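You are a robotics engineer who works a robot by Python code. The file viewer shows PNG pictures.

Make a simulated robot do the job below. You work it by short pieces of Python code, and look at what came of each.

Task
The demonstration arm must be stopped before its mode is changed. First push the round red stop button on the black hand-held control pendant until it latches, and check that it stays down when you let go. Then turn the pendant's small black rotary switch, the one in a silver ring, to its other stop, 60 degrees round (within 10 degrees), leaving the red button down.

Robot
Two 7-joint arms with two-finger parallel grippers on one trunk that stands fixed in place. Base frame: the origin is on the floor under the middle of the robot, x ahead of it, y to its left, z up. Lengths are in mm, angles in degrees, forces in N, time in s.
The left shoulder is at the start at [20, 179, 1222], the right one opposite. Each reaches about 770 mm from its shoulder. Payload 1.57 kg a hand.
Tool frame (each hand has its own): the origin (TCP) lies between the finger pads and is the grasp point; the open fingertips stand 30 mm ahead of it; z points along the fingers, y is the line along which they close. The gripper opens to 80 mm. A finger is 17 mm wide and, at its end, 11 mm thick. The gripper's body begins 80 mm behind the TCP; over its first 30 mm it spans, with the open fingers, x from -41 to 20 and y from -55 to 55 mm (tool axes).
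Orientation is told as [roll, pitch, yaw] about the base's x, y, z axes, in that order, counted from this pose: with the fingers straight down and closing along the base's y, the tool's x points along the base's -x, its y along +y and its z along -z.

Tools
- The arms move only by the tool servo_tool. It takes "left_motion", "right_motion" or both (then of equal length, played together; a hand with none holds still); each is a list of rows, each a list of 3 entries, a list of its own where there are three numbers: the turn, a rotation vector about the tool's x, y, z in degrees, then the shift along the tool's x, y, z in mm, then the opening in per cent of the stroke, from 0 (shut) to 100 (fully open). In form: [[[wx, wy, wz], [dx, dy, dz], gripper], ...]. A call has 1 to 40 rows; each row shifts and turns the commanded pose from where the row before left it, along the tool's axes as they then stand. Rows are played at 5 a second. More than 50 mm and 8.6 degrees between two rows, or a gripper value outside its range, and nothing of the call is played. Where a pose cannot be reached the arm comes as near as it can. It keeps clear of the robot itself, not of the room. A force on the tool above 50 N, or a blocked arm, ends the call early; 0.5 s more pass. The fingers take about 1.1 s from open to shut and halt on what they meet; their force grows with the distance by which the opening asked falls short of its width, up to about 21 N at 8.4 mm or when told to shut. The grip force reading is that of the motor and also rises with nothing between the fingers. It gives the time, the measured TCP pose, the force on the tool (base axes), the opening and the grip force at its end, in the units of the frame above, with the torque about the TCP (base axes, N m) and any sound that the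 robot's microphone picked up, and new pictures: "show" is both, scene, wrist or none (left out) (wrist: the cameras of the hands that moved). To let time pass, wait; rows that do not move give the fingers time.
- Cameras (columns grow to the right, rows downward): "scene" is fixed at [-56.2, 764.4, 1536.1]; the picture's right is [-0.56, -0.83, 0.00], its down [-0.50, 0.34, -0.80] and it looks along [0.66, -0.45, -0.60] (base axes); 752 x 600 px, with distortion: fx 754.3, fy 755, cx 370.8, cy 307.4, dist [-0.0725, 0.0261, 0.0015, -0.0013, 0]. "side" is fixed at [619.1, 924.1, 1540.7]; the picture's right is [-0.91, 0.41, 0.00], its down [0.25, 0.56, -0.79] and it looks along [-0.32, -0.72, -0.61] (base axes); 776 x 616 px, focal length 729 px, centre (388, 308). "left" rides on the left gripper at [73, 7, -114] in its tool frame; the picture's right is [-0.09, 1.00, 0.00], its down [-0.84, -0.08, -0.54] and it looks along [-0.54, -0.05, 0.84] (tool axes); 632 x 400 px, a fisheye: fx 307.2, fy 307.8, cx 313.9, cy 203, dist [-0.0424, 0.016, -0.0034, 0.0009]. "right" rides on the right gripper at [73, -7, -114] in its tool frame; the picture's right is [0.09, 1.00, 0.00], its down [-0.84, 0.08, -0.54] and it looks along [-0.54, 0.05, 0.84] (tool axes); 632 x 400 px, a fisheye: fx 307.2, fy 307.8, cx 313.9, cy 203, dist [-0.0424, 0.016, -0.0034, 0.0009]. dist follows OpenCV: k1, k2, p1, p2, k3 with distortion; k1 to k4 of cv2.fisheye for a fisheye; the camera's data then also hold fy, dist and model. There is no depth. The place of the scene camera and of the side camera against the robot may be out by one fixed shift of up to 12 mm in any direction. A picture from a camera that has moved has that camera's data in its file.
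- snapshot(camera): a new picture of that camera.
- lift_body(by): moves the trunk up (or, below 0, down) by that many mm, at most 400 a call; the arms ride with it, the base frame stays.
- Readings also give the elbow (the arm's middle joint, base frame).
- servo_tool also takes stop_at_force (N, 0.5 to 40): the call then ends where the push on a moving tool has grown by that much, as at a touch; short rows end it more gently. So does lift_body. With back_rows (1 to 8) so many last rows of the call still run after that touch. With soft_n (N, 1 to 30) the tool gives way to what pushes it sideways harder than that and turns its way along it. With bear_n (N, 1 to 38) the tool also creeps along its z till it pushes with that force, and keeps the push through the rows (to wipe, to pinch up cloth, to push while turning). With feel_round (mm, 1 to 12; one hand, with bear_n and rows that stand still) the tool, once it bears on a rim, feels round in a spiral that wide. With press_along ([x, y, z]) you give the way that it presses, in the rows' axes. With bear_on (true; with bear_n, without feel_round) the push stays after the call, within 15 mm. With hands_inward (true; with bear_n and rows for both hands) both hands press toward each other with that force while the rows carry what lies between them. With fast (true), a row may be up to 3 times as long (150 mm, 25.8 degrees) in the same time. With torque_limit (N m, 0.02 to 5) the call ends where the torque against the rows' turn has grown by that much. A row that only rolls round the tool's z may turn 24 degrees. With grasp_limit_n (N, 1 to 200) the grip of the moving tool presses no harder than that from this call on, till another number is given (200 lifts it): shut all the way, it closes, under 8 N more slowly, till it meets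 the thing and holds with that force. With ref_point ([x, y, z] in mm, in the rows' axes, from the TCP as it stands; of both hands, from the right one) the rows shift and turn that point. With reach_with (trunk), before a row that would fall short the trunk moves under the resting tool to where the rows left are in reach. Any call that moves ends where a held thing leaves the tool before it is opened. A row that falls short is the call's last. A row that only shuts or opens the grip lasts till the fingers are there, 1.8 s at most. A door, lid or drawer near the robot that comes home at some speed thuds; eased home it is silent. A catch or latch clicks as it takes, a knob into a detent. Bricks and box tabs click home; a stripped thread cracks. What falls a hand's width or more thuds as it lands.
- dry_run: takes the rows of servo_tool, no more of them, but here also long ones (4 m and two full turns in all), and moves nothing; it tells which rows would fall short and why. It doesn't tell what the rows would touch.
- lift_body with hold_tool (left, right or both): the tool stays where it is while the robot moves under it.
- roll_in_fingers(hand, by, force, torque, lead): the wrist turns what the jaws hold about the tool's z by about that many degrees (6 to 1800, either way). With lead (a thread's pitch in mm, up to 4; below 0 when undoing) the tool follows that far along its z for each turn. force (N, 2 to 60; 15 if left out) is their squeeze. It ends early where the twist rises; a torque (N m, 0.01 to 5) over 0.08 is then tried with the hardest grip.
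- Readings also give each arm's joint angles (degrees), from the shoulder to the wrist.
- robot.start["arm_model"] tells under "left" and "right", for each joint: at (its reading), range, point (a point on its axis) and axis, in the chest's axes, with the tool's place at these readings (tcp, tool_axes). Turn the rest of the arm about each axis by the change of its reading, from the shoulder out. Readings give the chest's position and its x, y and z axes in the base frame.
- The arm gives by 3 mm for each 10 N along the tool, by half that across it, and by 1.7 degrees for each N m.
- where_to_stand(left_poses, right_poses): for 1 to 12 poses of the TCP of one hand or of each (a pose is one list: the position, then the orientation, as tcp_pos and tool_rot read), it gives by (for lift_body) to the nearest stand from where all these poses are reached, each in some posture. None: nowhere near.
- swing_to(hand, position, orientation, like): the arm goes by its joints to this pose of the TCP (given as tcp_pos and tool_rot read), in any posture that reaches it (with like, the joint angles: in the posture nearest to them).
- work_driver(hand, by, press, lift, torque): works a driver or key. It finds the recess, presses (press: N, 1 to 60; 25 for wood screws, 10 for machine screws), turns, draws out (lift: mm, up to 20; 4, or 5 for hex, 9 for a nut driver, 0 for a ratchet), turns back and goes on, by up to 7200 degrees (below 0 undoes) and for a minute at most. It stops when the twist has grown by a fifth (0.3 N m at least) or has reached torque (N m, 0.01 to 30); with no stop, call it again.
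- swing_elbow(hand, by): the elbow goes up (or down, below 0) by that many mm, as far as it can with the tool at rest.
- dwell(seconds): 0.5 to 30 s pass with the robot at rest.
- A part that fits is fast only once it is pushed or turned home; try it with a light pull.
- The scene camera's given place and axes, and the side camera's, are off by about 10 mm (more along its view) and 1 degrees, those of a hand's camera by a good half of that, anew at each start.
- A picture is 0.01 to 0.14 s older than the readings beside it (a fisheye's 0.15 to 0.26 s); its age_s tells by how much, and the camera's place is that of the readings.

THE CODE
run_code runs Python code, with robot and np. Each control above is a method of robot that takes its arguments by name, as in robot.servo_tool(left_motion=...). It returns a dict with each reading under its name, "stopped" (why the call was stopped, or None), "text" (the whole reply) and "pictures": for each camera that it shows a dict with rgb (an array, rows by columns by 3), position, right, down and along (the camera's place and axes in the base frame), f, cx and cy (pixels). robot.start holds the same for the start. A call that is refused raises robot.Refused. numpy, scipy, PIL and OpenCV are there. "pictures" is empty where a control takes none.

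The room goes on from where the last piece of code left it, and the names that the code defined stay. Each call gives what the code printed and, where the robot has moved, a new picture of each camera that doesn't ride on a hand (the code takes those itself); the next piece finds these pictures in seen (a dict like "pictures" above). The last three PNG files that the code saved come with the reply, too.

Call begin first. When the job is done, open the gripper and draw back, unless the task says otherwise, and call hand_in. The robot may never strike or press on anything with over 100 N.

Request:
begin()

```text
The code runs in /workdir/runs/start0.
clock: 0.0
left_tcp_pos: [374.8, 409.0, 1228.3]
left_tool_rot: [0.1, -0.1, 0.0]
left_contact_force: [-0.1, 0.0, 0.2]
left_ft_torque: [-0.01, 0.0, 0.02]
left_opening: 79.9
left_grasp_force: 0.2
left_joint angles: [-22.1, 125.8, 29.0, 76.4, 121.6, -99.2, 5.0]
left_elbow: [107.9, 410.8, 1380.6]
right_tcp_pos: [394.2, 73.3, 1252.6]
right_tool_rot: [0.0, 0.0, 0.0]
right_contact_force: [1.0, -0.2, 0.1]
right_ft_torque: [0.04, 0.0, 0.0]
right_opening: 80.1
right_grasp_force: 0.0
right_joint angles: [112.6, -2.1, -71.9, 61.1, -77.0, 115.2, -110.3]
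right_elbow: [284.7, -142.8, 1339.7]
trunk travel left (down, up): [-275.0, 295.0]
chest position: [-0.3, -0.8, 1222.8]
chest axes: [[1.0, 0.0, 0.0], [0.0, 1.0, 0.0], [0.0, 0.0, 1.0]]
at 0 s; pictures: scene, side
```

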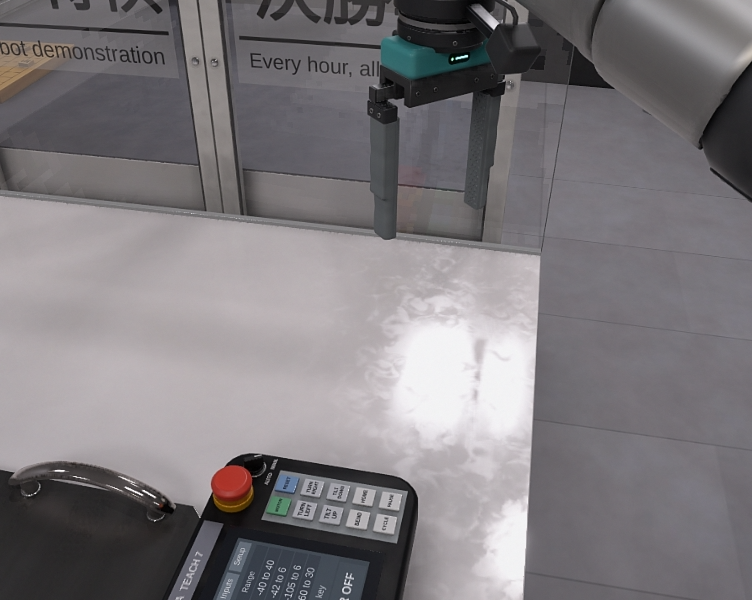

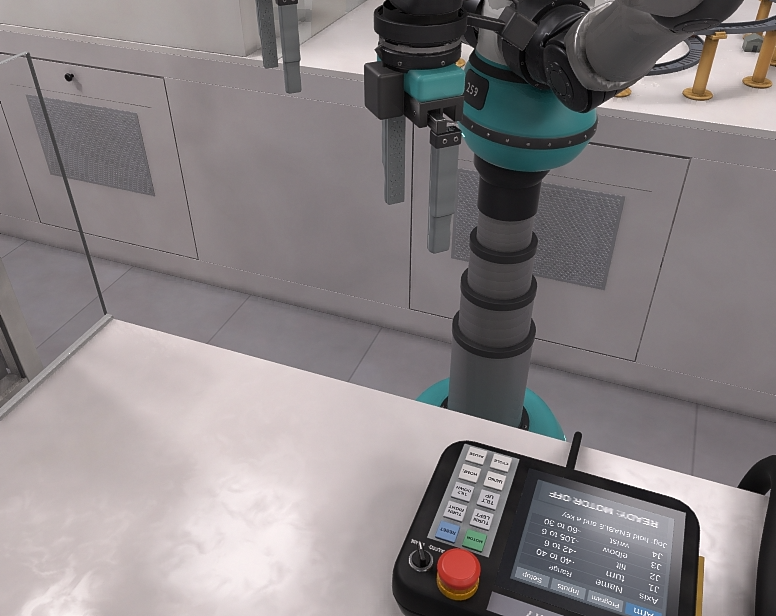

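```python
import numpy as np, cv2
from PIL import Image
print(robot.start.keys())
for k,v in robot.start.items():
    if k not in('pictures','text'): print(k,v)
for k,p in robot.start['pictures'].items():
    print(k,{a:b for a,b in p.items() if a!='rgb'})
r=robot.snapshot(camera='left')
print(r.keys()); print(r['text'])
p=r['pictures']['left']; print({a:b for a,b in p.items() if a!='rgb'})
Image.fromarray(p['rgb']).save('left.png')
r=robot.snapshot(camera='right')
Image.fromarray(r['pictures']['right']['rgb']).save('right.png')
```

```text
dict_keys(['stopped', 'text', 'clock', 'left_tcp_pos', 'left_tool_rot', 'left_contact_force', 'left_ft_torque', 'left_opening', 'left_grasp_force', 'left_joint angles', 'left_elbow', 'right_tcp_pos', 'right_tool_rot', 'right_contact_force', 'right_ft_torque', 'right_opening', 'right_grasp_force', 'right_joint angles', 'right_elbow', 'trunk travel left (down, up)', 'chest position', 'chest axes', 'pictures', 'arm_model'])
stopped None
clock 0.0
left_tcp_pos [374.8, 409.0, 1228.3]
left_tool_rot [0.1, -0.1, 0.0]
left_contact_force [-0.1, 0.0, 0.2]
left_ft_torque [-0.01, 0.0, 0.02]
left_opening 79.9
left_grasp_force 0.2
left_joint angles [-22.1, 125.8, 29.0, 76.4, 121.6, -99.2, 5.0]
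left_elbow [107.9, 410.8, 1380.6]
right_tcp_pos [394.2, 73.3, 1252.6]
right_tool_rot [0.0, 0.0, 0.0]
right_contact_force [1.0, -0.2, 0.1]
right_ft_torque [0.04, 0.0, 0.0]
right_opening 80.1
right_grasp_force 0.0
right_joint angles [112.6, -2.1, -71.9, 61.1, -77.0, 115.2, -110.3]
right_elbow [284.7, -142.8, 1339.7]
trunk travel left (down, up) [-275.0, 295.0]
chest position [-0.3, -0.8, 1222.8]
chest axes [[1.0, 0.0, 0.0], [0.0, 1.0, 0.0], [0.0, 0.0, 1.0]]
arm_model {'left': {'at': [-22.15, 125.75, 29.05, 76.43, 121.57, -99.24, 4.96], 'range': [[-66.0, 170.0], [-23.0, 147.0], [-147.0, 147.0], [2.0, 144.0], [-164.0, 164.0], [-115.0, 115.0], [-172.0, 172.0]], 'point': [[20.0, 113.2, 0.0], [20.0, 179.2, 0.0], [39.2, 250.1, 47.3], [111.3, 407.5, 158.6], [195.5, 424.4, 187.1], [375.3, 408.8, 216.6], [375.3, 408.8, 161.6]], 'axis': [[0.0, -1.0, 0.0], [0.9262, 0.0, -0.377], [-0.2203, -0.8116, -0.5412], [0.1823, 0.5108, -0.8402], [-0.9832, 0.0854, -0.1614], [-0.0863, -0.9963, -0.0013], [-0.0009, -0.0012, 1.0]], 'slides': [False, False, False, False, False, False, False], 'tcp': [375.4, 409.0, 6.6], 'tool_axes': [[-1.0, -0.0001, -0.0009], [-0.0001, 1.0, 0.0012], [0.0009, 0.0012, -1.0]]}, 'right': {'at': [112.59, -2.07, -71.89, 61.07, -77.0, 115.16, -110.32], 'range': [[-66.0, 170.0], [-23.0, 147.0], [-147.0, 147.0], [2.0, 144.0], [-164.0, 164.0], [-115.0, 115.0], [-172.0, 172.0]], 'point': [[20.0, -113.2, 0.0], [20.0, -179.2, 0.0], [100.6, -176.1, 33.5], [284.4, -141.8, 119.5], [336.4, -80.9, 161.9], [393.8, 74.2, 239.6], [393.8, 74.2, 184.6]], 'axis': [[0.0, -1.0, 0.0], [0.3841, 0.0, -0.9233], [0.9227, 0.0361, 0.3839], [-0.3547, -0.3106, 0.8819], [0.3142, 0.8488, 0.4253], [-0.9378, 0.3471, 0.0001], [0.0, 0.0001, -1.0]], 'slides': [False, False, False, False, False, False, False],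 'tcp': [393.8, 74.2, 29.6], 'tool_axes': [[-1.0, -0.0002, 0.0], [-0.0002, 1.0, 0.0001], [0.0, 0.0001, -1.0]]}}
scene {'position': array([ -56.2,  764.4, 1536.1]), 'right': array([-0.5598, -0.8286,  0.    ]), 'down': array([-0.4959,  0.335 , -0.8011]), 'along': array([ 0.6638, -0.4485, -0.5985]), 'f': 754.3, 'cx': 370.8, 'cy': 307.4, 'fy': 755.0, 'dist': array([-0.0725,  0.0261,  0.0015, -0.0013,  0.    ]), 'model': 'radial', 'age_s': 0.088}
right {'position': array([ 321.3,   66.1, 1366.8]), 'right': array([-0.0904,  0.9959, -0.    ]), 'down': array([0.8359, 0.0759, 0.5436]), 'along': array([ 0.5414,  0.0492, -0.8393]), 'f': 307.2, 'cx': 313.9, 'cy': 203.0, 'fy': 307.8, 'dist': array([-0.0424,  0.016 , -0.0034,  0.0009]), 'model': 'fisheye', 'age_s': 0.229}
left {'position': array([ 303.4,  416.4, 1344.1]), 'right': array([0.0913, 0.9959, 0.    ]), 'down': array([ 0.8356, -0.0766,  0.5439]), 'along': array([ 0.5417, -0.0496, -0.8391]), 'f': 307.2, 'cx': 313.9, 'cy': 203.0, 'fy': 307.8, 'dist': array([-0.0424,  0.016 , -0.0034,  0.0009]), 'model': 'fisheye', 'age_s': 0.238}
side {'position': array([ 619.1,  924.1, 1540.7]), 'right': array([-0.9136,  0.4065,  0.    ]), 'down': array([ 0.2483,  0.5579, -0.7919]), 'along': array([-0.3219, -0.7235, -0.6107]), 'f': 729.3, 'cx': 388.0, 'cy': 308.0, 'age_s': 0.129}
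dict_keys(['stopped', 'text', 'taken', 'pictures'])
taken
{'position': array([ 303.4,  416.4, 1344.1]), 'right': array([0.0913, 0.9959, 0.    ]), 'down': array([ 0.8356, -0.0766,  0.5439]), 'along': array([ 0.5417, -0.0496, -0.8391]), 'f': 307.2, 'cx': 313.9, 'cy': 203.0, 'fy': 307.8, 'dist': array([-0.0424,  0.016 , -0.0034,  0.0009]), 'model': 'fisheye', 'age_s': 0.238}
at 0 s; pictures: left.png, right.png
```

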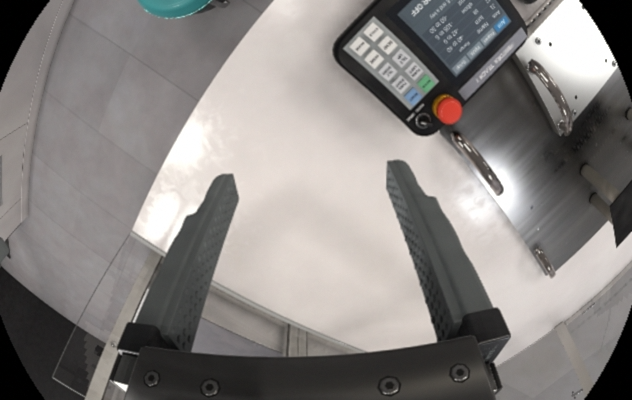

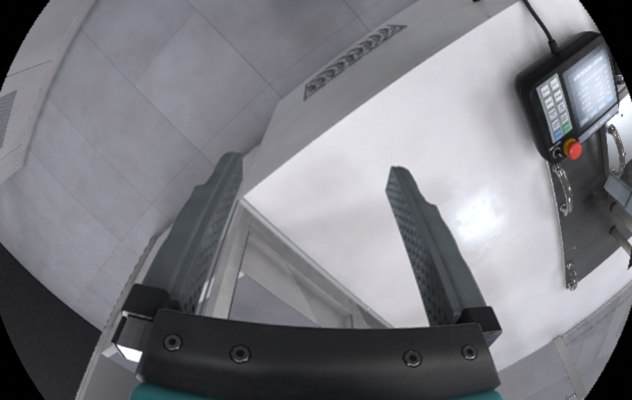

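```python
from scipy.spatial.transform import Rotation as Rot
def ray(p,u,v):
    fy=p.get('fy',p['f'])
    K=np.array([[p['f'],0,p['cx']],[0,fy,p['cy']],[0,0,1]],float)
    pt=np.array([[[u,v]]],float)
    m=p.get('model')
    if m=='fisheye': x,y=cv2.fisheye.undistortPoints(pt,K,np.array(p['dist'],float))[0,0]
    elif m=='radial': x,y=cv2.undistortPoints(pt,K,np.array(p['dist'],float))[0,0]
    else: x,y=(u-p['cx'])/p['f'],(v-p['cy'])/fy
    d=x*np.array(p['right'])+y*np.array(p['down'])+np.array(p['along'])
    return np.array(p['position'],float),d/np.linalg.norm(d)
def proj(p,X):
    X=np.atleast_2d(np.array(X,float))-p['position']
    c=np.stack([X@p['right'],X@p['down'],X@p['along']],1)
    fy=p.get('fy',p['f'])
    K=np.array([[p['f'],0,p['cx']],[0,fy,p['cy']],[0,0,1]],float)
    m=p.get('model')
    if m=='fisheye': return cv2.fisheye.projectPoints(c[:,None,:],np.zeros(3),np.zeros(3),K,np.array(p['dist'],float))[0][:,0]
    return cv2.projectPoints(c,np.zeros(3),np.zeros(3),K,np.array(p['dist'],float) if m=='radial' else np.zeros(5))[0][:,0]
def tri(rays):
    A=np.zeros((3,3));b=np.zeros(3)
    for o,d in rays:
        M=np.eye(3)-np.outer(d,d);A+=M;b+=M@o
    X=np.linalg.solve(A,b)
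    return X,[round(float(np.linalg.norm(np.cross(X-o,d))),1) for o,d in rays]
def crop(p,u,v,w,s,name,h=None):
    h=h or w
    im=Image.fromarray(p['rgb']).crop((u-w,v-h,u+w,v+h)).resize((2*w*s,2*h*s),Image.BICUBIC); 
    if name: im.save(name)
    return im
P0=robot.start['pictures']
crop(P0['scene'],250,485,60,7,'a.png');crop(P0['side'],445,565,55,7,'b.png');crop(P0['left'],435,110,40,10,'c.png')
print(tri([ray(P0['scene'],231,481),ray(P0['side'],459,565),ray(P0['left'],449,109),ray(P0['right'],575,150)]))
print(tri([ray(P0['scene'],256,464),ray(P0['side'],421,558),ray(P0['left'],424,121),ray(P0['right'],557,153)]))
```

```text
(array([417.08886912, 599.91432254, 954.34157649]), [10.4, 11.3, 5.0, 6.7])
(array([439.07447903, 566.43731283, 936.38832703]), [8.7, 11.9, 3.7, 6.7])
at 0 s; pictures: a.png, b.png, c.png
```

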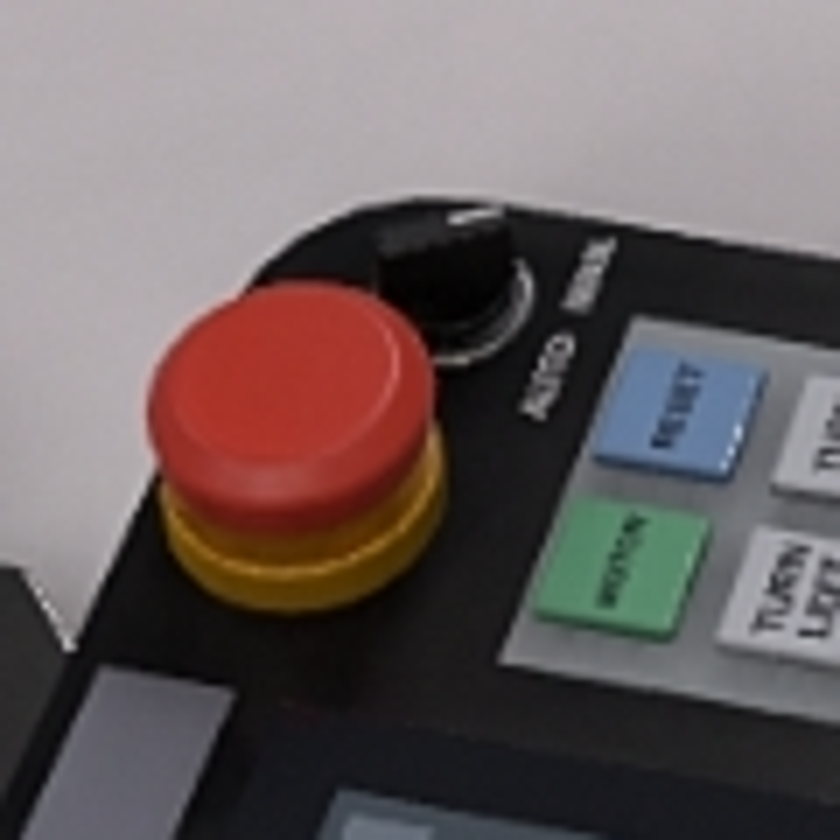

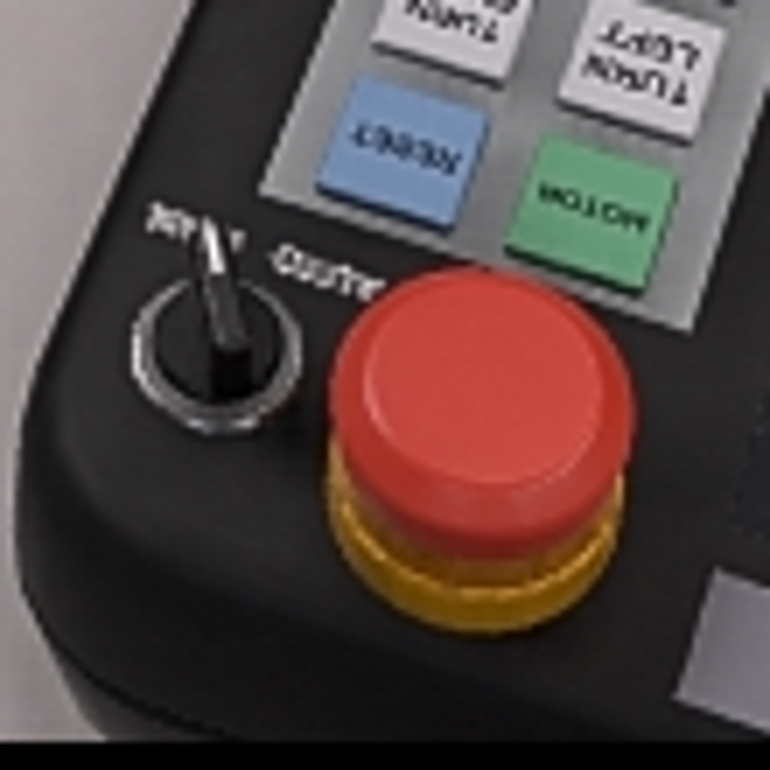

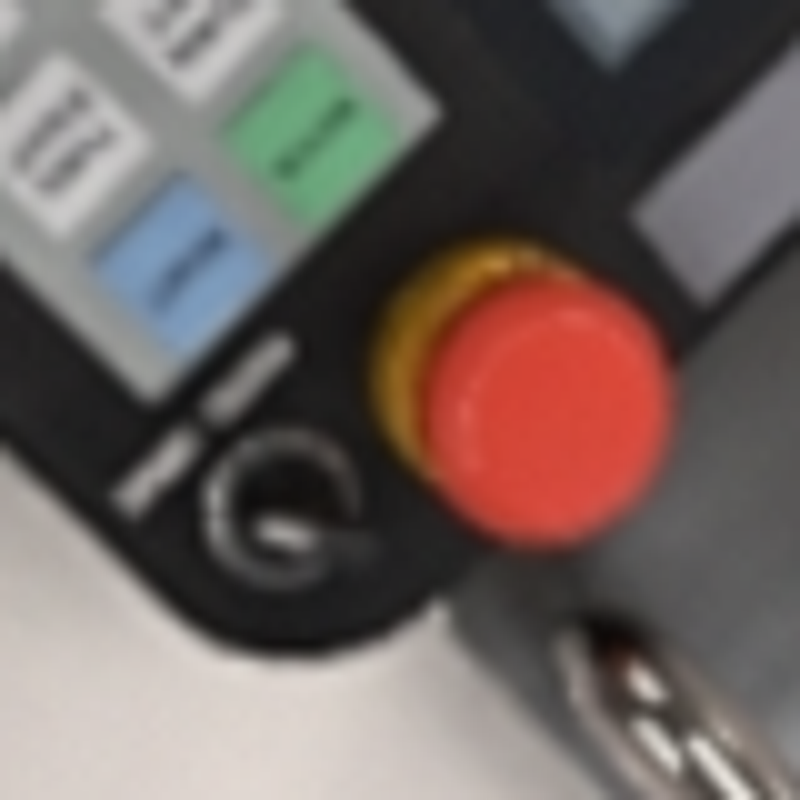

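```python
R0=np.diag([-1.,1,-1])
def RM(rpy): return Rot.from_euler('xyz',rpy,degrees=True).as_matrix()@R0
def RPY(R): return Rot.from_matrix(R@R0.T).as_euler('xyz',degrees=True)
S={'last':robot.start,'grip':100}
def cur():
    r=S['last']; return np.array(r['left_tcp_pos'],float),RM(r['left_tool_rot'])
def rows_to(p1,R1,g,step=25,astep=6,p0=None,Rs=None,n=None):
    pc,Rc=cur()
    if p0 is not None: pc=np.array(p0,float)
    if Rs is not None: Rc=Rs
    p1=np.array(p1,float)
    rv=Rot.from_matrix(Rc.T@R1).as_rotvec()
    n=n or max(1,int(np.ceil(max(np.linalg.norm(p1-pc)/step,np.degrees(np.linalg.norm(rv))/astep))))
    rows=[];R=Rc.copy();dp=(p1-pc)/n
    for i in range(n):
        rows.append([list(map(float,np.degrees(rv/n))),list(map(float,R.T@dp)),float(g)])
        R=R@Rot.from_rotvec(rv/n).as_matrix()
    return rows
def rep(r):
    for k in('stopped','clock','left_tcp_pos','left_tool_rot','left_contact_force','left_ft_torque','left_opening','left_grasp_force','left_joint angles','left_elbow'):
        print(k,r.get(k),end='; ')
    print()
    extra=[l for l in r['text'].split('\n') if not l.startswith(('left_','right_','clock','chest','trunk'))]
    print(extra)
def go(p1,R1,g=None,step=25,astep=6,pad=1,n=None,**kw):
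    g=S['grip'] if g is None else g
    S['grip']=g
    rows=rows_to(p1,R1,g,step,astep,n=n)+[[[0,0,0],[0,0,0],float(g)]]*pad
    r=robot.servo_tool(left_motion=rows,**kw); S['last']=r; rep(r); return r
def snap(c='left',name=None):
    p=robot.snapshot(camera=c)['pictures'][c]
    if name: Image.fromarray(p['rgb']).save(name)
    return p
print(robot.dry_run(left_motion=rows_to([374.8,409,1228.3],RM([0,0,55]),100))['text'])
```

```text
every row is in reach
at 0 s; pictures: scene, side
```

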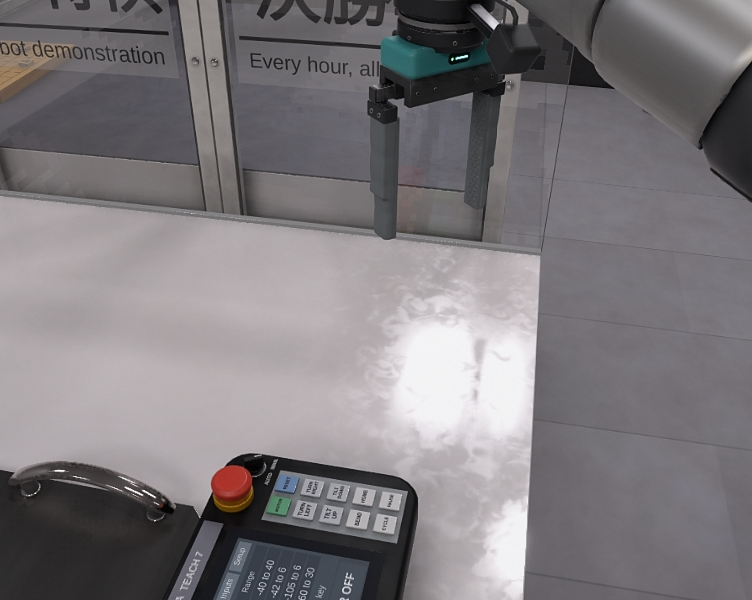

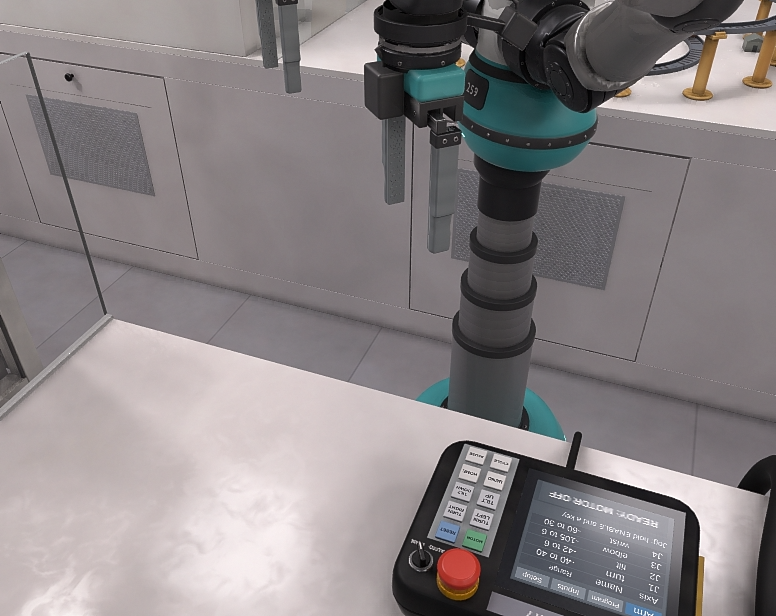

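```python
r=go([374.8,409,1228.3],RM([0,0,55]),100,pad=2)
V=[P0['left']]
p=snap('left');V.append(p)
Image.fromarray(p['rgb']).resize((1264,800),Image.BICUBIC).save('a.png')
```

```text
stopped None; clock 2.6; left_tcp_pos [375.1, 409.5, 1228.2]; left_tool_rot [0.2, 0.0, 55.1]; left_contact_force [0.6, -0.7, 0.4]; left_ft_torque [-0.01, -0.01, 0.01]; left_opening 79.9; left_grasp_force 0.0; left_joint angles [-19.4, 129.8, 20.9, 76.2, 126.8, -95.5, 57.2]; left_elbow [108.6, 394.6, 1397.0]; 
["left joints allow a turn about the tool's z of: [230.0, -120.0]"]
at 3 s; pictures: scene, side, a.png
```

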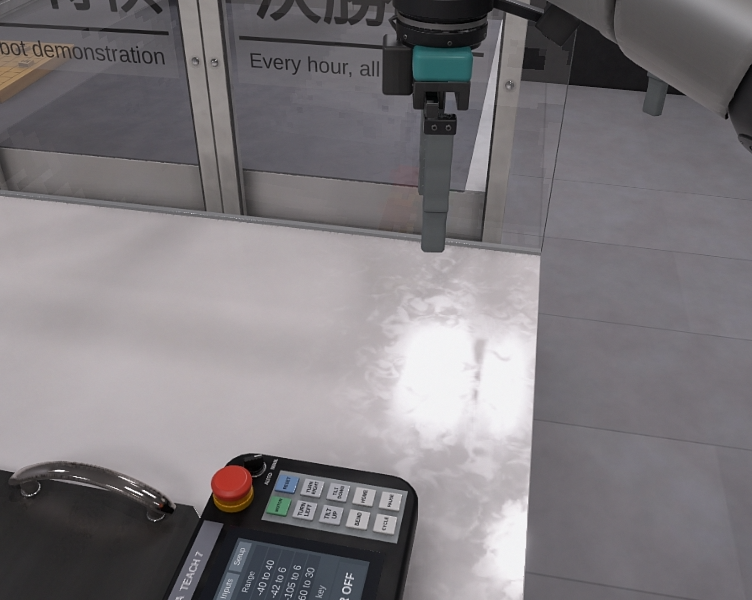

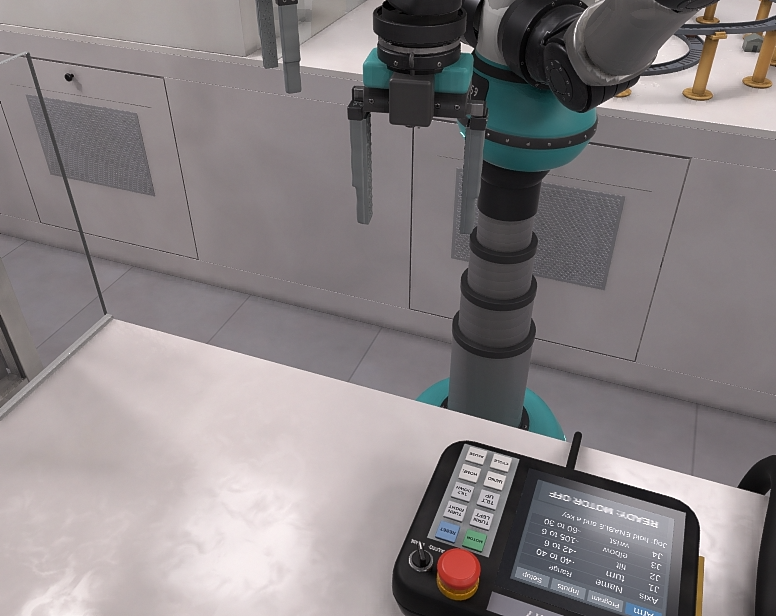

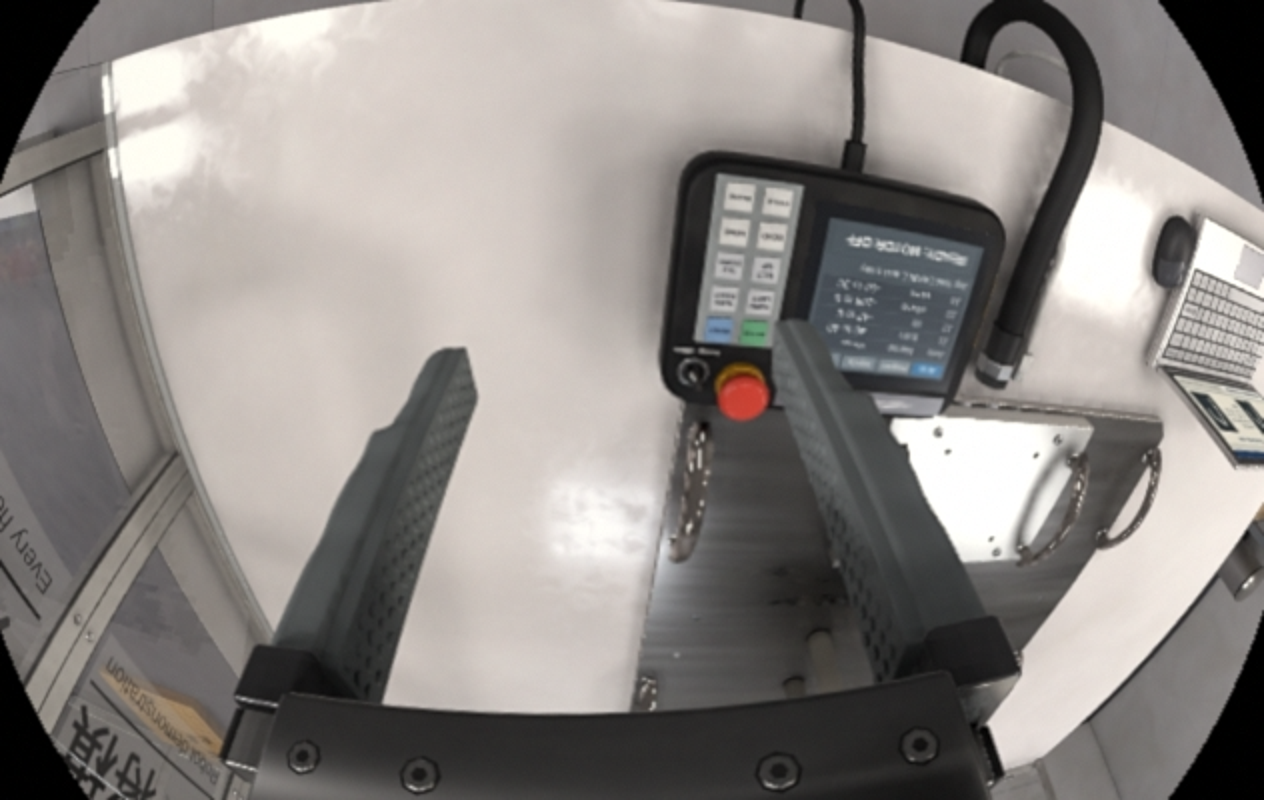

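```python
print(robot.dry_run(left_motion=rows_to([425,580,1090],RM([0,0,55]),100))['text'])
r=go([425,580,1090],RM([0,0,55]),100,pad=3)
p=snap('left');V.append(p)
Image.fromarray(p['rgb']).resize((1264,800),Image.BICUBIC).save('a.png')
```

```text
left hand would fall short: row 10 (row 10: joint 1 at its end (1 is at the shoulder); short by 21.0 mm and 0.0 degrees; no clear posture reaches the last pose from here; it does with the tool turned by [12.0, -9.0, 0.0] degrees about the base axes; with reach_with the robot looks for a place from which the rows are in reach)
stopped None; clock 5.1; left_tcp_pos [418.9, 564.4, 1103.7]; left_tool_rot [0.1, -0.2, 55.0]; left_contact_force [-0.6, 0.6, -0.3]; left_ft_torque [0.0, 0.0, -0.02]; left_opening 79.9; left_grasp_force 0.0; left_joint angles [-67.7, 132.4, 30.1, 16.6, 134.8, -93.1, 17.3]; left_elbow [220.0, 383.8, 1279.8]; 
['left hand out of reach, approached as far as the arm can: row 10 (row 10: joint 1 at its end (1 is at the shoulder); short by 18.0 mm and 0.0 degrees)', "left joints allow a turn about the tool's z of: [190.0, -150.0]"]
at 5 s; pictures: scene, side, a.png
```

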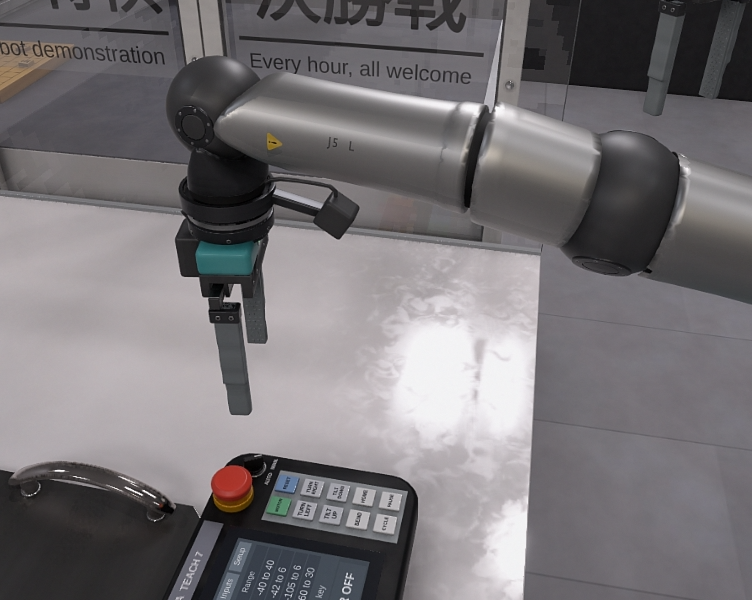

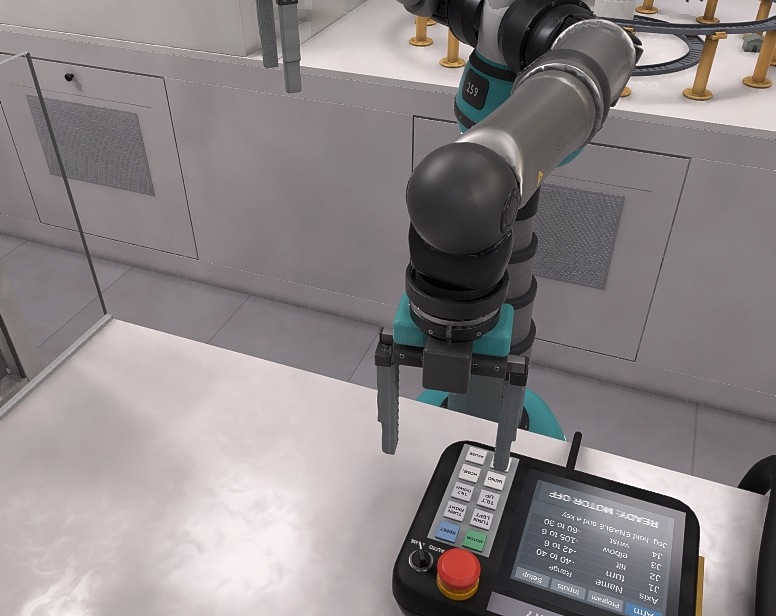

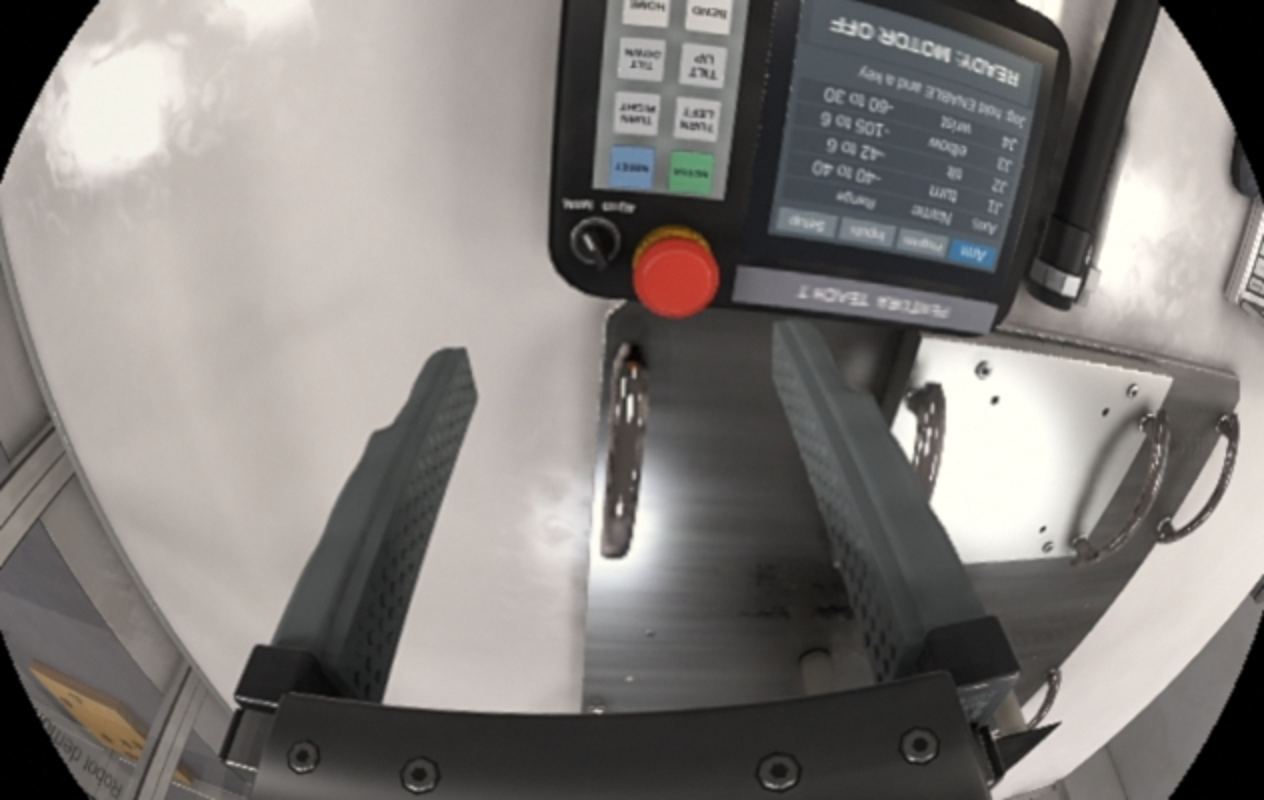

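```python
def blob(p,kind,near=None,rad=40):
    hsv=cv2.cvtColor(p['rgb'],cv2.COLOR_RGB2HSV).astype(int);h,s,v=hsv[...,0],hsv[...,1],hsv[...,2]
    m={'red':((h<8)|(h>172))&(s>110)&(v>90),'green':(h>55)&(h<85)&(s>55)&(v>80),'blue':(h>98)&(h<115)&(s>65)&(v>120)}[kind].astype(np.uint8)
    m=cv2.morphologyEx(m,cv2.MORPH_CLOSE,np.ones((3,3),np.uint8))
    cs,_=cv2.findContours(m,cv2.RETR_EXTERNAL,cv2.CHAIN_APPROX_NONE)
    best=None
    for c in cs:
        hull=cv2.convexHull(c);M=cv2.moments(hull)
        if M['m00']<15: continue
        u,v_=M['m10']/M['m00'],M['m01']/M['m00']
        if near is not None and np.hypot(u-near[0],v_-near[1])>rad: continue
        if best is None or M['m00']>best[2]: best=(u,v_,M['m00'])
    return best
for kind in('red','green','blue'):
    rs=[]
    for p in V:
        b=blob(p,kind,proj(p,[417,590,945])[0],60);print(kind,b);rs.append(ray(p,*b[:2]))
    print(tri(rs))
crop(V[2],320,105,70,7,'a.png')
for lean in ([0,0],[4,-4],[6,-6],[8,-8]):
    R=Rot.from_euler('xy',lean,degrees=True).as_matrix()@RM([0,0,55])
    print(lean,robot.where_to_stand(left_poses=[[417,600,975]+list(map(float,RPY(R)))])['text'])
```

```text
red (449.3233590733591, 110.74774774774774, 518.0)
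red (371.3307086614173, 198.7949006374203, 444.5)
red (337.52763124843, 138.61416729464958, 1327.0)
(array([422.09407319, 600.81644045, 946.65685645]), [2.0, 1.6, 1.5])
green (425.60855263157896, 83.33333333333333, 152.0)
green (376.3467643467643, 166.08547008547006, 136.5)
green (344.8363345338135, 85.52581032412965, 416.5)
(array([386.24928975, 569.2564202 , 927.47134533]), [1.8, 1.2, 0.9])
blue (412.539975399754, 96.05043050430504, 135.5)
blue (358.840395480226, 164.54378531073445, 118.0)
blue (315.4314980793854, 82.90055484421681, 390.5)
(array([405.70633544, 549.61118319, 927.54277986]), [2.0, 1.5, 1.1])
[0, 0] by: None
[4, -4] by: None
[6, -6] by: None
[8, -8] by: None
at 5 s; pictures: scene, side, a.png
```

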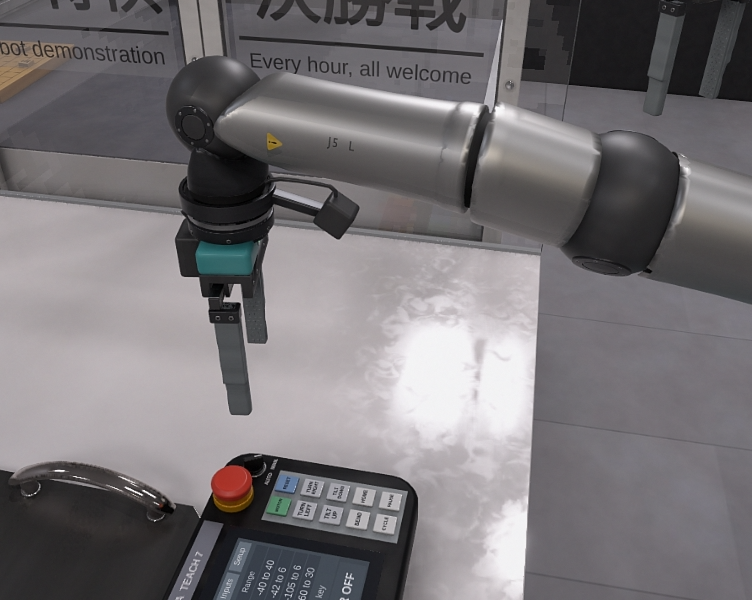

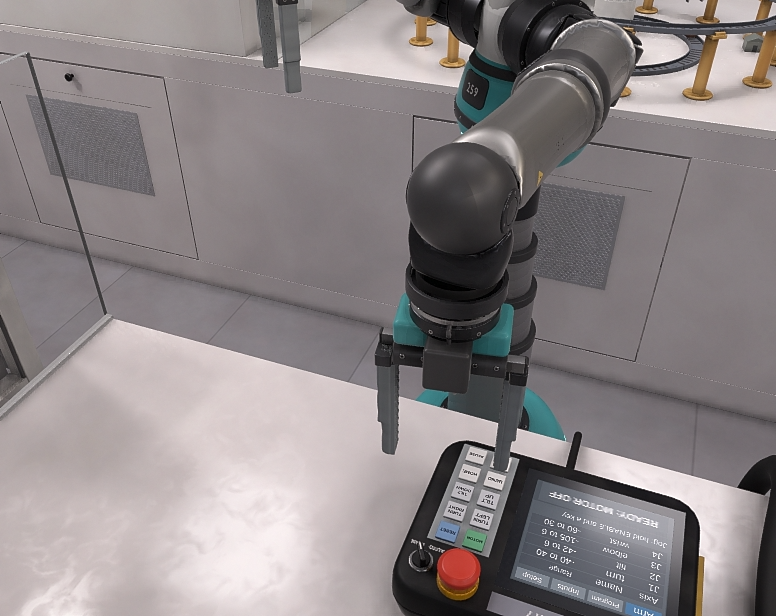

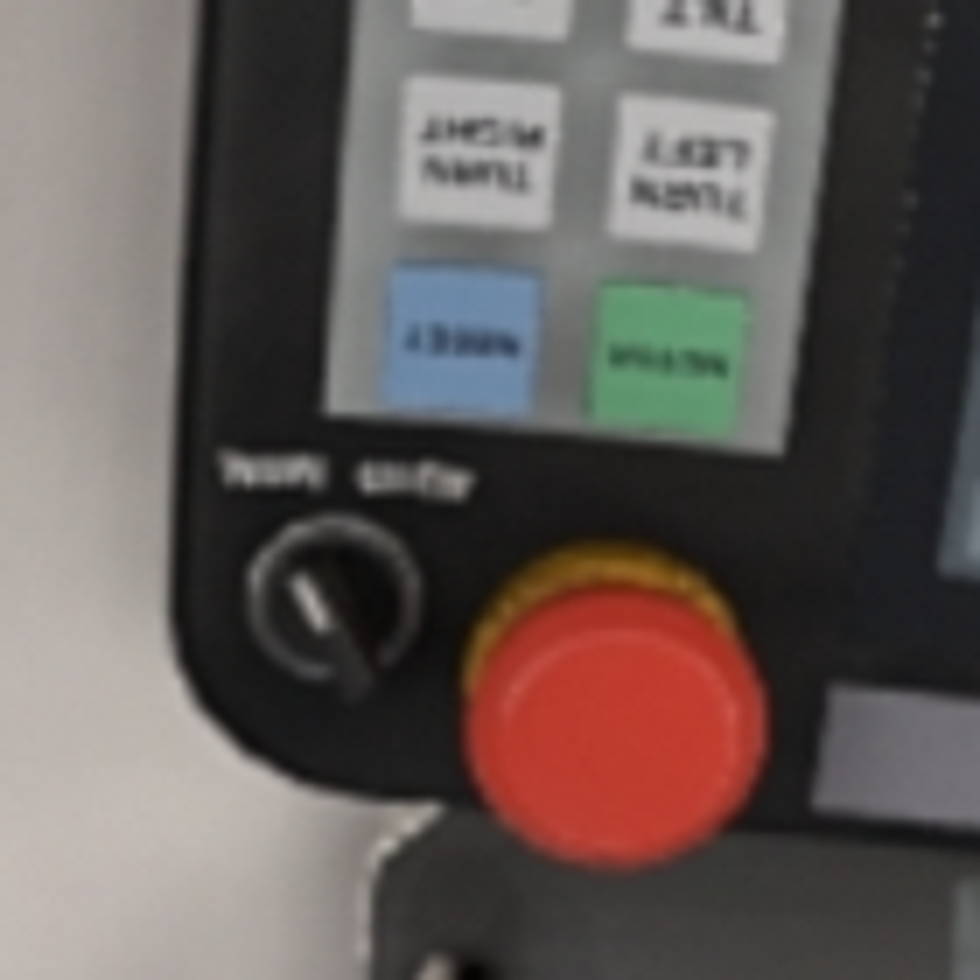

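```python
from scipy.optimize import least_squares
AM=robot.start['arm_model']['left']
at=np.array(AM['at']);rng=np.array(AM['range']);pts=np.array(AM['point']);axs=np.array(AM['axis']);axs/=np.linalg.norm(axs,axis=1)[:,None]
def fk(q,chest=(-0.3,-0.8,1222.8),full=False):
    R=np.eye(3);t=np.zeros(3);J=[]
    for i in range(7):
        Ri=Rot.from_rotvec(axs[i]*np.radians(q[i]-at[i])).as_matrix()
        J.append(R@pts[i]+t+chest)
        t=t+R@(pts[i]-Ri@pts[i]);R=R@Ri
    p=R@np.array(AM['tcp'])+t+chest;Rt=R@np.array(AM['tool_axes']).T
    return (p,Rt,np.array(J)) if full else (p,Rt)
q=S['last']['left_joint angles'];p,Rt,J=fk(q,S['last']['chest position'],True);print(p,RPY(Rt),S['last']['chest position']);print(J, np.linalg.norm(J[5]-J[1]))
for e in (2,5,10,16,20,25,30,40,50):
    qq=list(q);qq[3]=e;J=fk(qq,full=True)[2];print(e,np.linalg.norm(J[5]-J[1]))
for tgt in ([422,601,980],[440,566,960]):
  for L in (6,9,12,14,16,18,20,24):
    d=np.array([tgt[0]-20,tgt[1]-179,0.]);d/=np.linalg.norm(d)
    R=Rot.from_rotvec(np.cross([0,0,-1],d)*np.radians(L)).as_matrix()@RM([0,0,55])
    print(tgt,L,robot.where_to_stand(left_poses=[tgt+list(map(float,RPY(R)))])['text'])
```

```text
[ 419.40300824  563.9898125  1103.79916091] [ 0.11064589 -0.18890052 55.04144171] [-0.4, -0.8, 1222.8]
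[[  19.6         112.4        1222.8       ]
 [  19.6         178.4        1222.8       ]
 [  74.08975165  242.91139569 1245.20283   ]
 [ 220.29834525  383.86159976 1278.62358894]
 [ 274.98329942  451.54413257 1303.4455659 ]
 [ 419.36438586  563.29643094 1313.79813494]
 [ 419.38961569  563.42382947 1258.79828828]] 562.3499687182991
2 560.9332525321668
5 561.9683955084306
10 562.8388754107935
16 562.4714267556777
20 561.3710752188133
25 559.0356024114571
30 555.6376902808663
40 545.6825685394364
50 531.5818668442687
[422, 601, 980] 6 by: None
[422, 601, 980] 9 by: None
[422, 601, 980] 12 by: None
[422, 601, 980] 14 by: 0.0
[422, 601, 980] 16 by: 0.0
[422, 601, 980] 18 by: 0.0
[422, 601, 980] 20 by: 0.0
[422, 601, 980] 24 by: 0.0
[440, 566, 960] 6 by: None
[440, 566, 960] 9 by: None
[440, 566, 960] 12 by: 0.0
[440, 566, 960] 14 by: 0.0
[440, 566, 960] 16 by: 0.0
[440, 566, 960] 18 by: 0.0
[440, 566, 960] 20 by: 0.0
[440, 566, 960] 24 by: 0.0
at 5 s; pictures: scene, side
```

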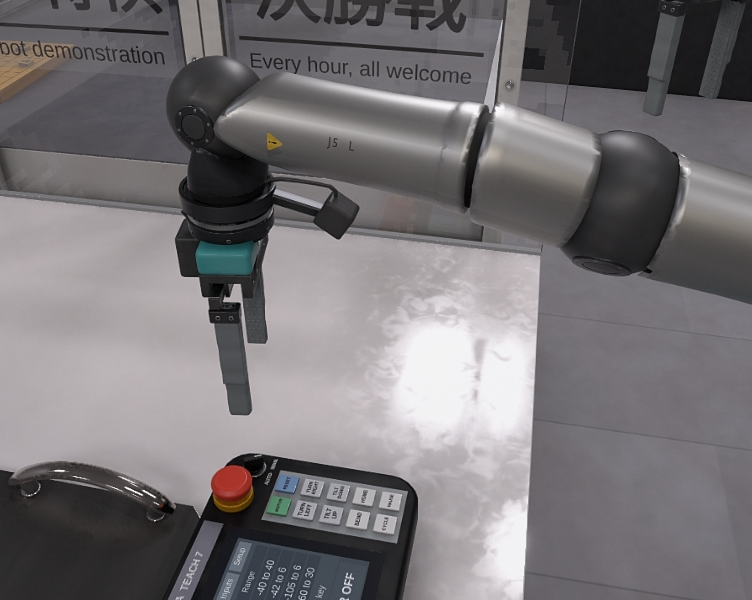

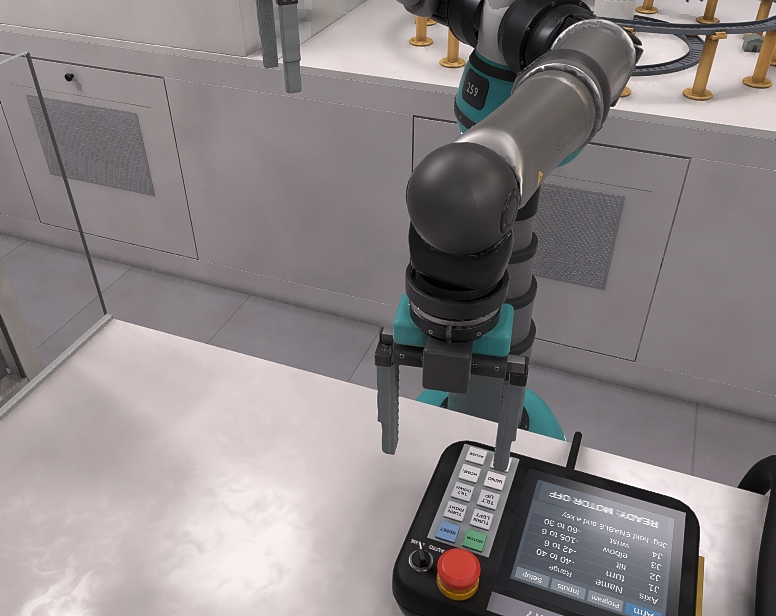

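```python
c,e=tri([ray(P0['scene'],541,252),ray(P0['side'],107,316)]);print('glass/table corner',c,e)
def hitz(p,u,v,z):
    o,d=ray(p,u,v);return o+d*(z-o[2])/d[2]
print('glass edge',hitz(P0['scene'],5,193,c[2]),'table edge',hitz(P0['scene'],524,598,c[2]),hitz(P0['side'],760,492,c[2]))
print('glass top',tri([ray(P0['side'],28,53),(c,np.array([0,0,1.]))]))
def ik(p,R,q0,chest):
    def f(q):
        a,b=fk(q,chest)
        return np.r_[(a-p),np.degrees(Rot.from_matrix(b@R.T).as_rotvec())*5,0.02*((q-rng.mean(1))/(np.ptp(rng,axis=1)/2))**3*10]
    s=least_squares(f,np.clip(q0,rng[:,0]+.1,rng[:,1]-.1),bounds=(rng[:,0],rng[:,1]))
    return s.x.round(0),round(float(np.linalg.norm(s.fun[:6])),2)
def Rlean(yaw,L): return Rot.from_euler('z',yaw,degrees=True).as_matrix()@Rot.from_euler('y',-L,degrees=True).as_matrix()@R0
for dz in (0,-50,-100):
    for name,tip,yaw,L in (('btn',[422,601,945],46,14),('sw0',[440,566,928],75,12),('sw1',[440,566,928],15,12)):
        R=Rlean(yaw,L);p=np.array(tip)-30*R[:,2]
        print(dz,name,ik(p,R,[-40,130,30,50,130,-90,20],np.array([-.4,-.8,1222.8+dz])))
```

```text
glass/table corner [656.53014315 -53.58340107 858.06849282] [8.4, 8.4]
glass edge [1395.31461852  633.13399812  858.06849282] table edge [208.45528785 400.50645959 858.06849282] [  8.25412438 607.92515572 858.06849282]
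glass top (array([ 656.27177571,  -53.5931558 , 1249.09826492]), [0.3, 0.3])
0 btn (array([-62., 119.,  21.,  52., 125., -53.,  23.]), 0.0)
0 sw0 (array([-66., 136.,   0.,  51., 150., -50.,  50.]), 2.96)
0 sw1 (array([-66., 123.,  17.,  50., 141., -52., -15.]), 0.0)
-50 btn (array([-53., 118.,  22.,  54., 119., -61.,  24.]), 0.0)
-50 sw0 (array([-62., 126.,  25.,  51., 120., -64.,  59.]), 0.0)
-50 sw1 (array([-59., 119.,  25.,  52., 128., -60.,  -9.]), 0.0)
-100 btn (array([-48., 118.,  24.,  52., 116., -69.,  24.]), 0.0)
-100 sw0 (array([-56., 125.,  27.,  50., 117., -72.,  58.]), 0.0)
-100 sw1 (array([-52., 119.,  27.,  51., 123., -68.,  -8.]), 0.0)
at 5 s; pictures: none, as the robot has not moved
```

```python
R=Rlean(46,14)
rows=rows_to([400,545,1185],R,100)
print(robot.dry_run(left_motion=rows)['text'])
r=go([400,545,1185],R,100,pad=2)
p=snap('left');V.append(p)
r=robot.lift_body(by=-100);S['last']=r;rep(r);print(r['chest position'],r['right_tcp_pos'])
r=robot.dwell(seconds=0.5);S['last']=r
p=snap('left');V.append(p)
Image.fromarray(p['rgb']).resize((1264,800),Image.BICUBIC).save('a.png')
```

```text
every row is in reach
stopped None; clock 6.7; left_tcp_pos [400.8, 545.9, 1184.8]; left_tool_rot [-0.2, -13.7, 46.2]; left_contact_force [-0.1, -0.1, -0.3]; left_ft_torque [0.03, -0.03, -0.01]; left_opening 79.9; left_grasp_force 0.1; left_joint angles [-25.0, 121.6, 18.2, 63.2, 112.7, -82.2, 32.5]; left_elbow [115.6, 423.3, 1355.9]; 
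["left joints allow a turn about the tool's z of: [200.0, -160.0]"]
stopped None; clock 8.4; left_tcp_pos [401.7, 545.2, 1086.7]; left_tool_rot [-0.2, -13.8, 46.2]; left_contact_force [-0.4, -0.4, -0.3]; left_ft_torque [0.0, 0.0, -0.02]; left_opening 79.9; left_grasp_force 0.0; left_joint angles [-24.7, 122.3, 16.8, 63.1, 113.9, -81.6, 32.1]; left_elbow [110.0, 419.4, 1257.1]; 
[]
[-0.0, -0.6, 1122.6] [393.8, 74.2, 1151.8]
at 9 s; pictures: scene, side, a.png
```

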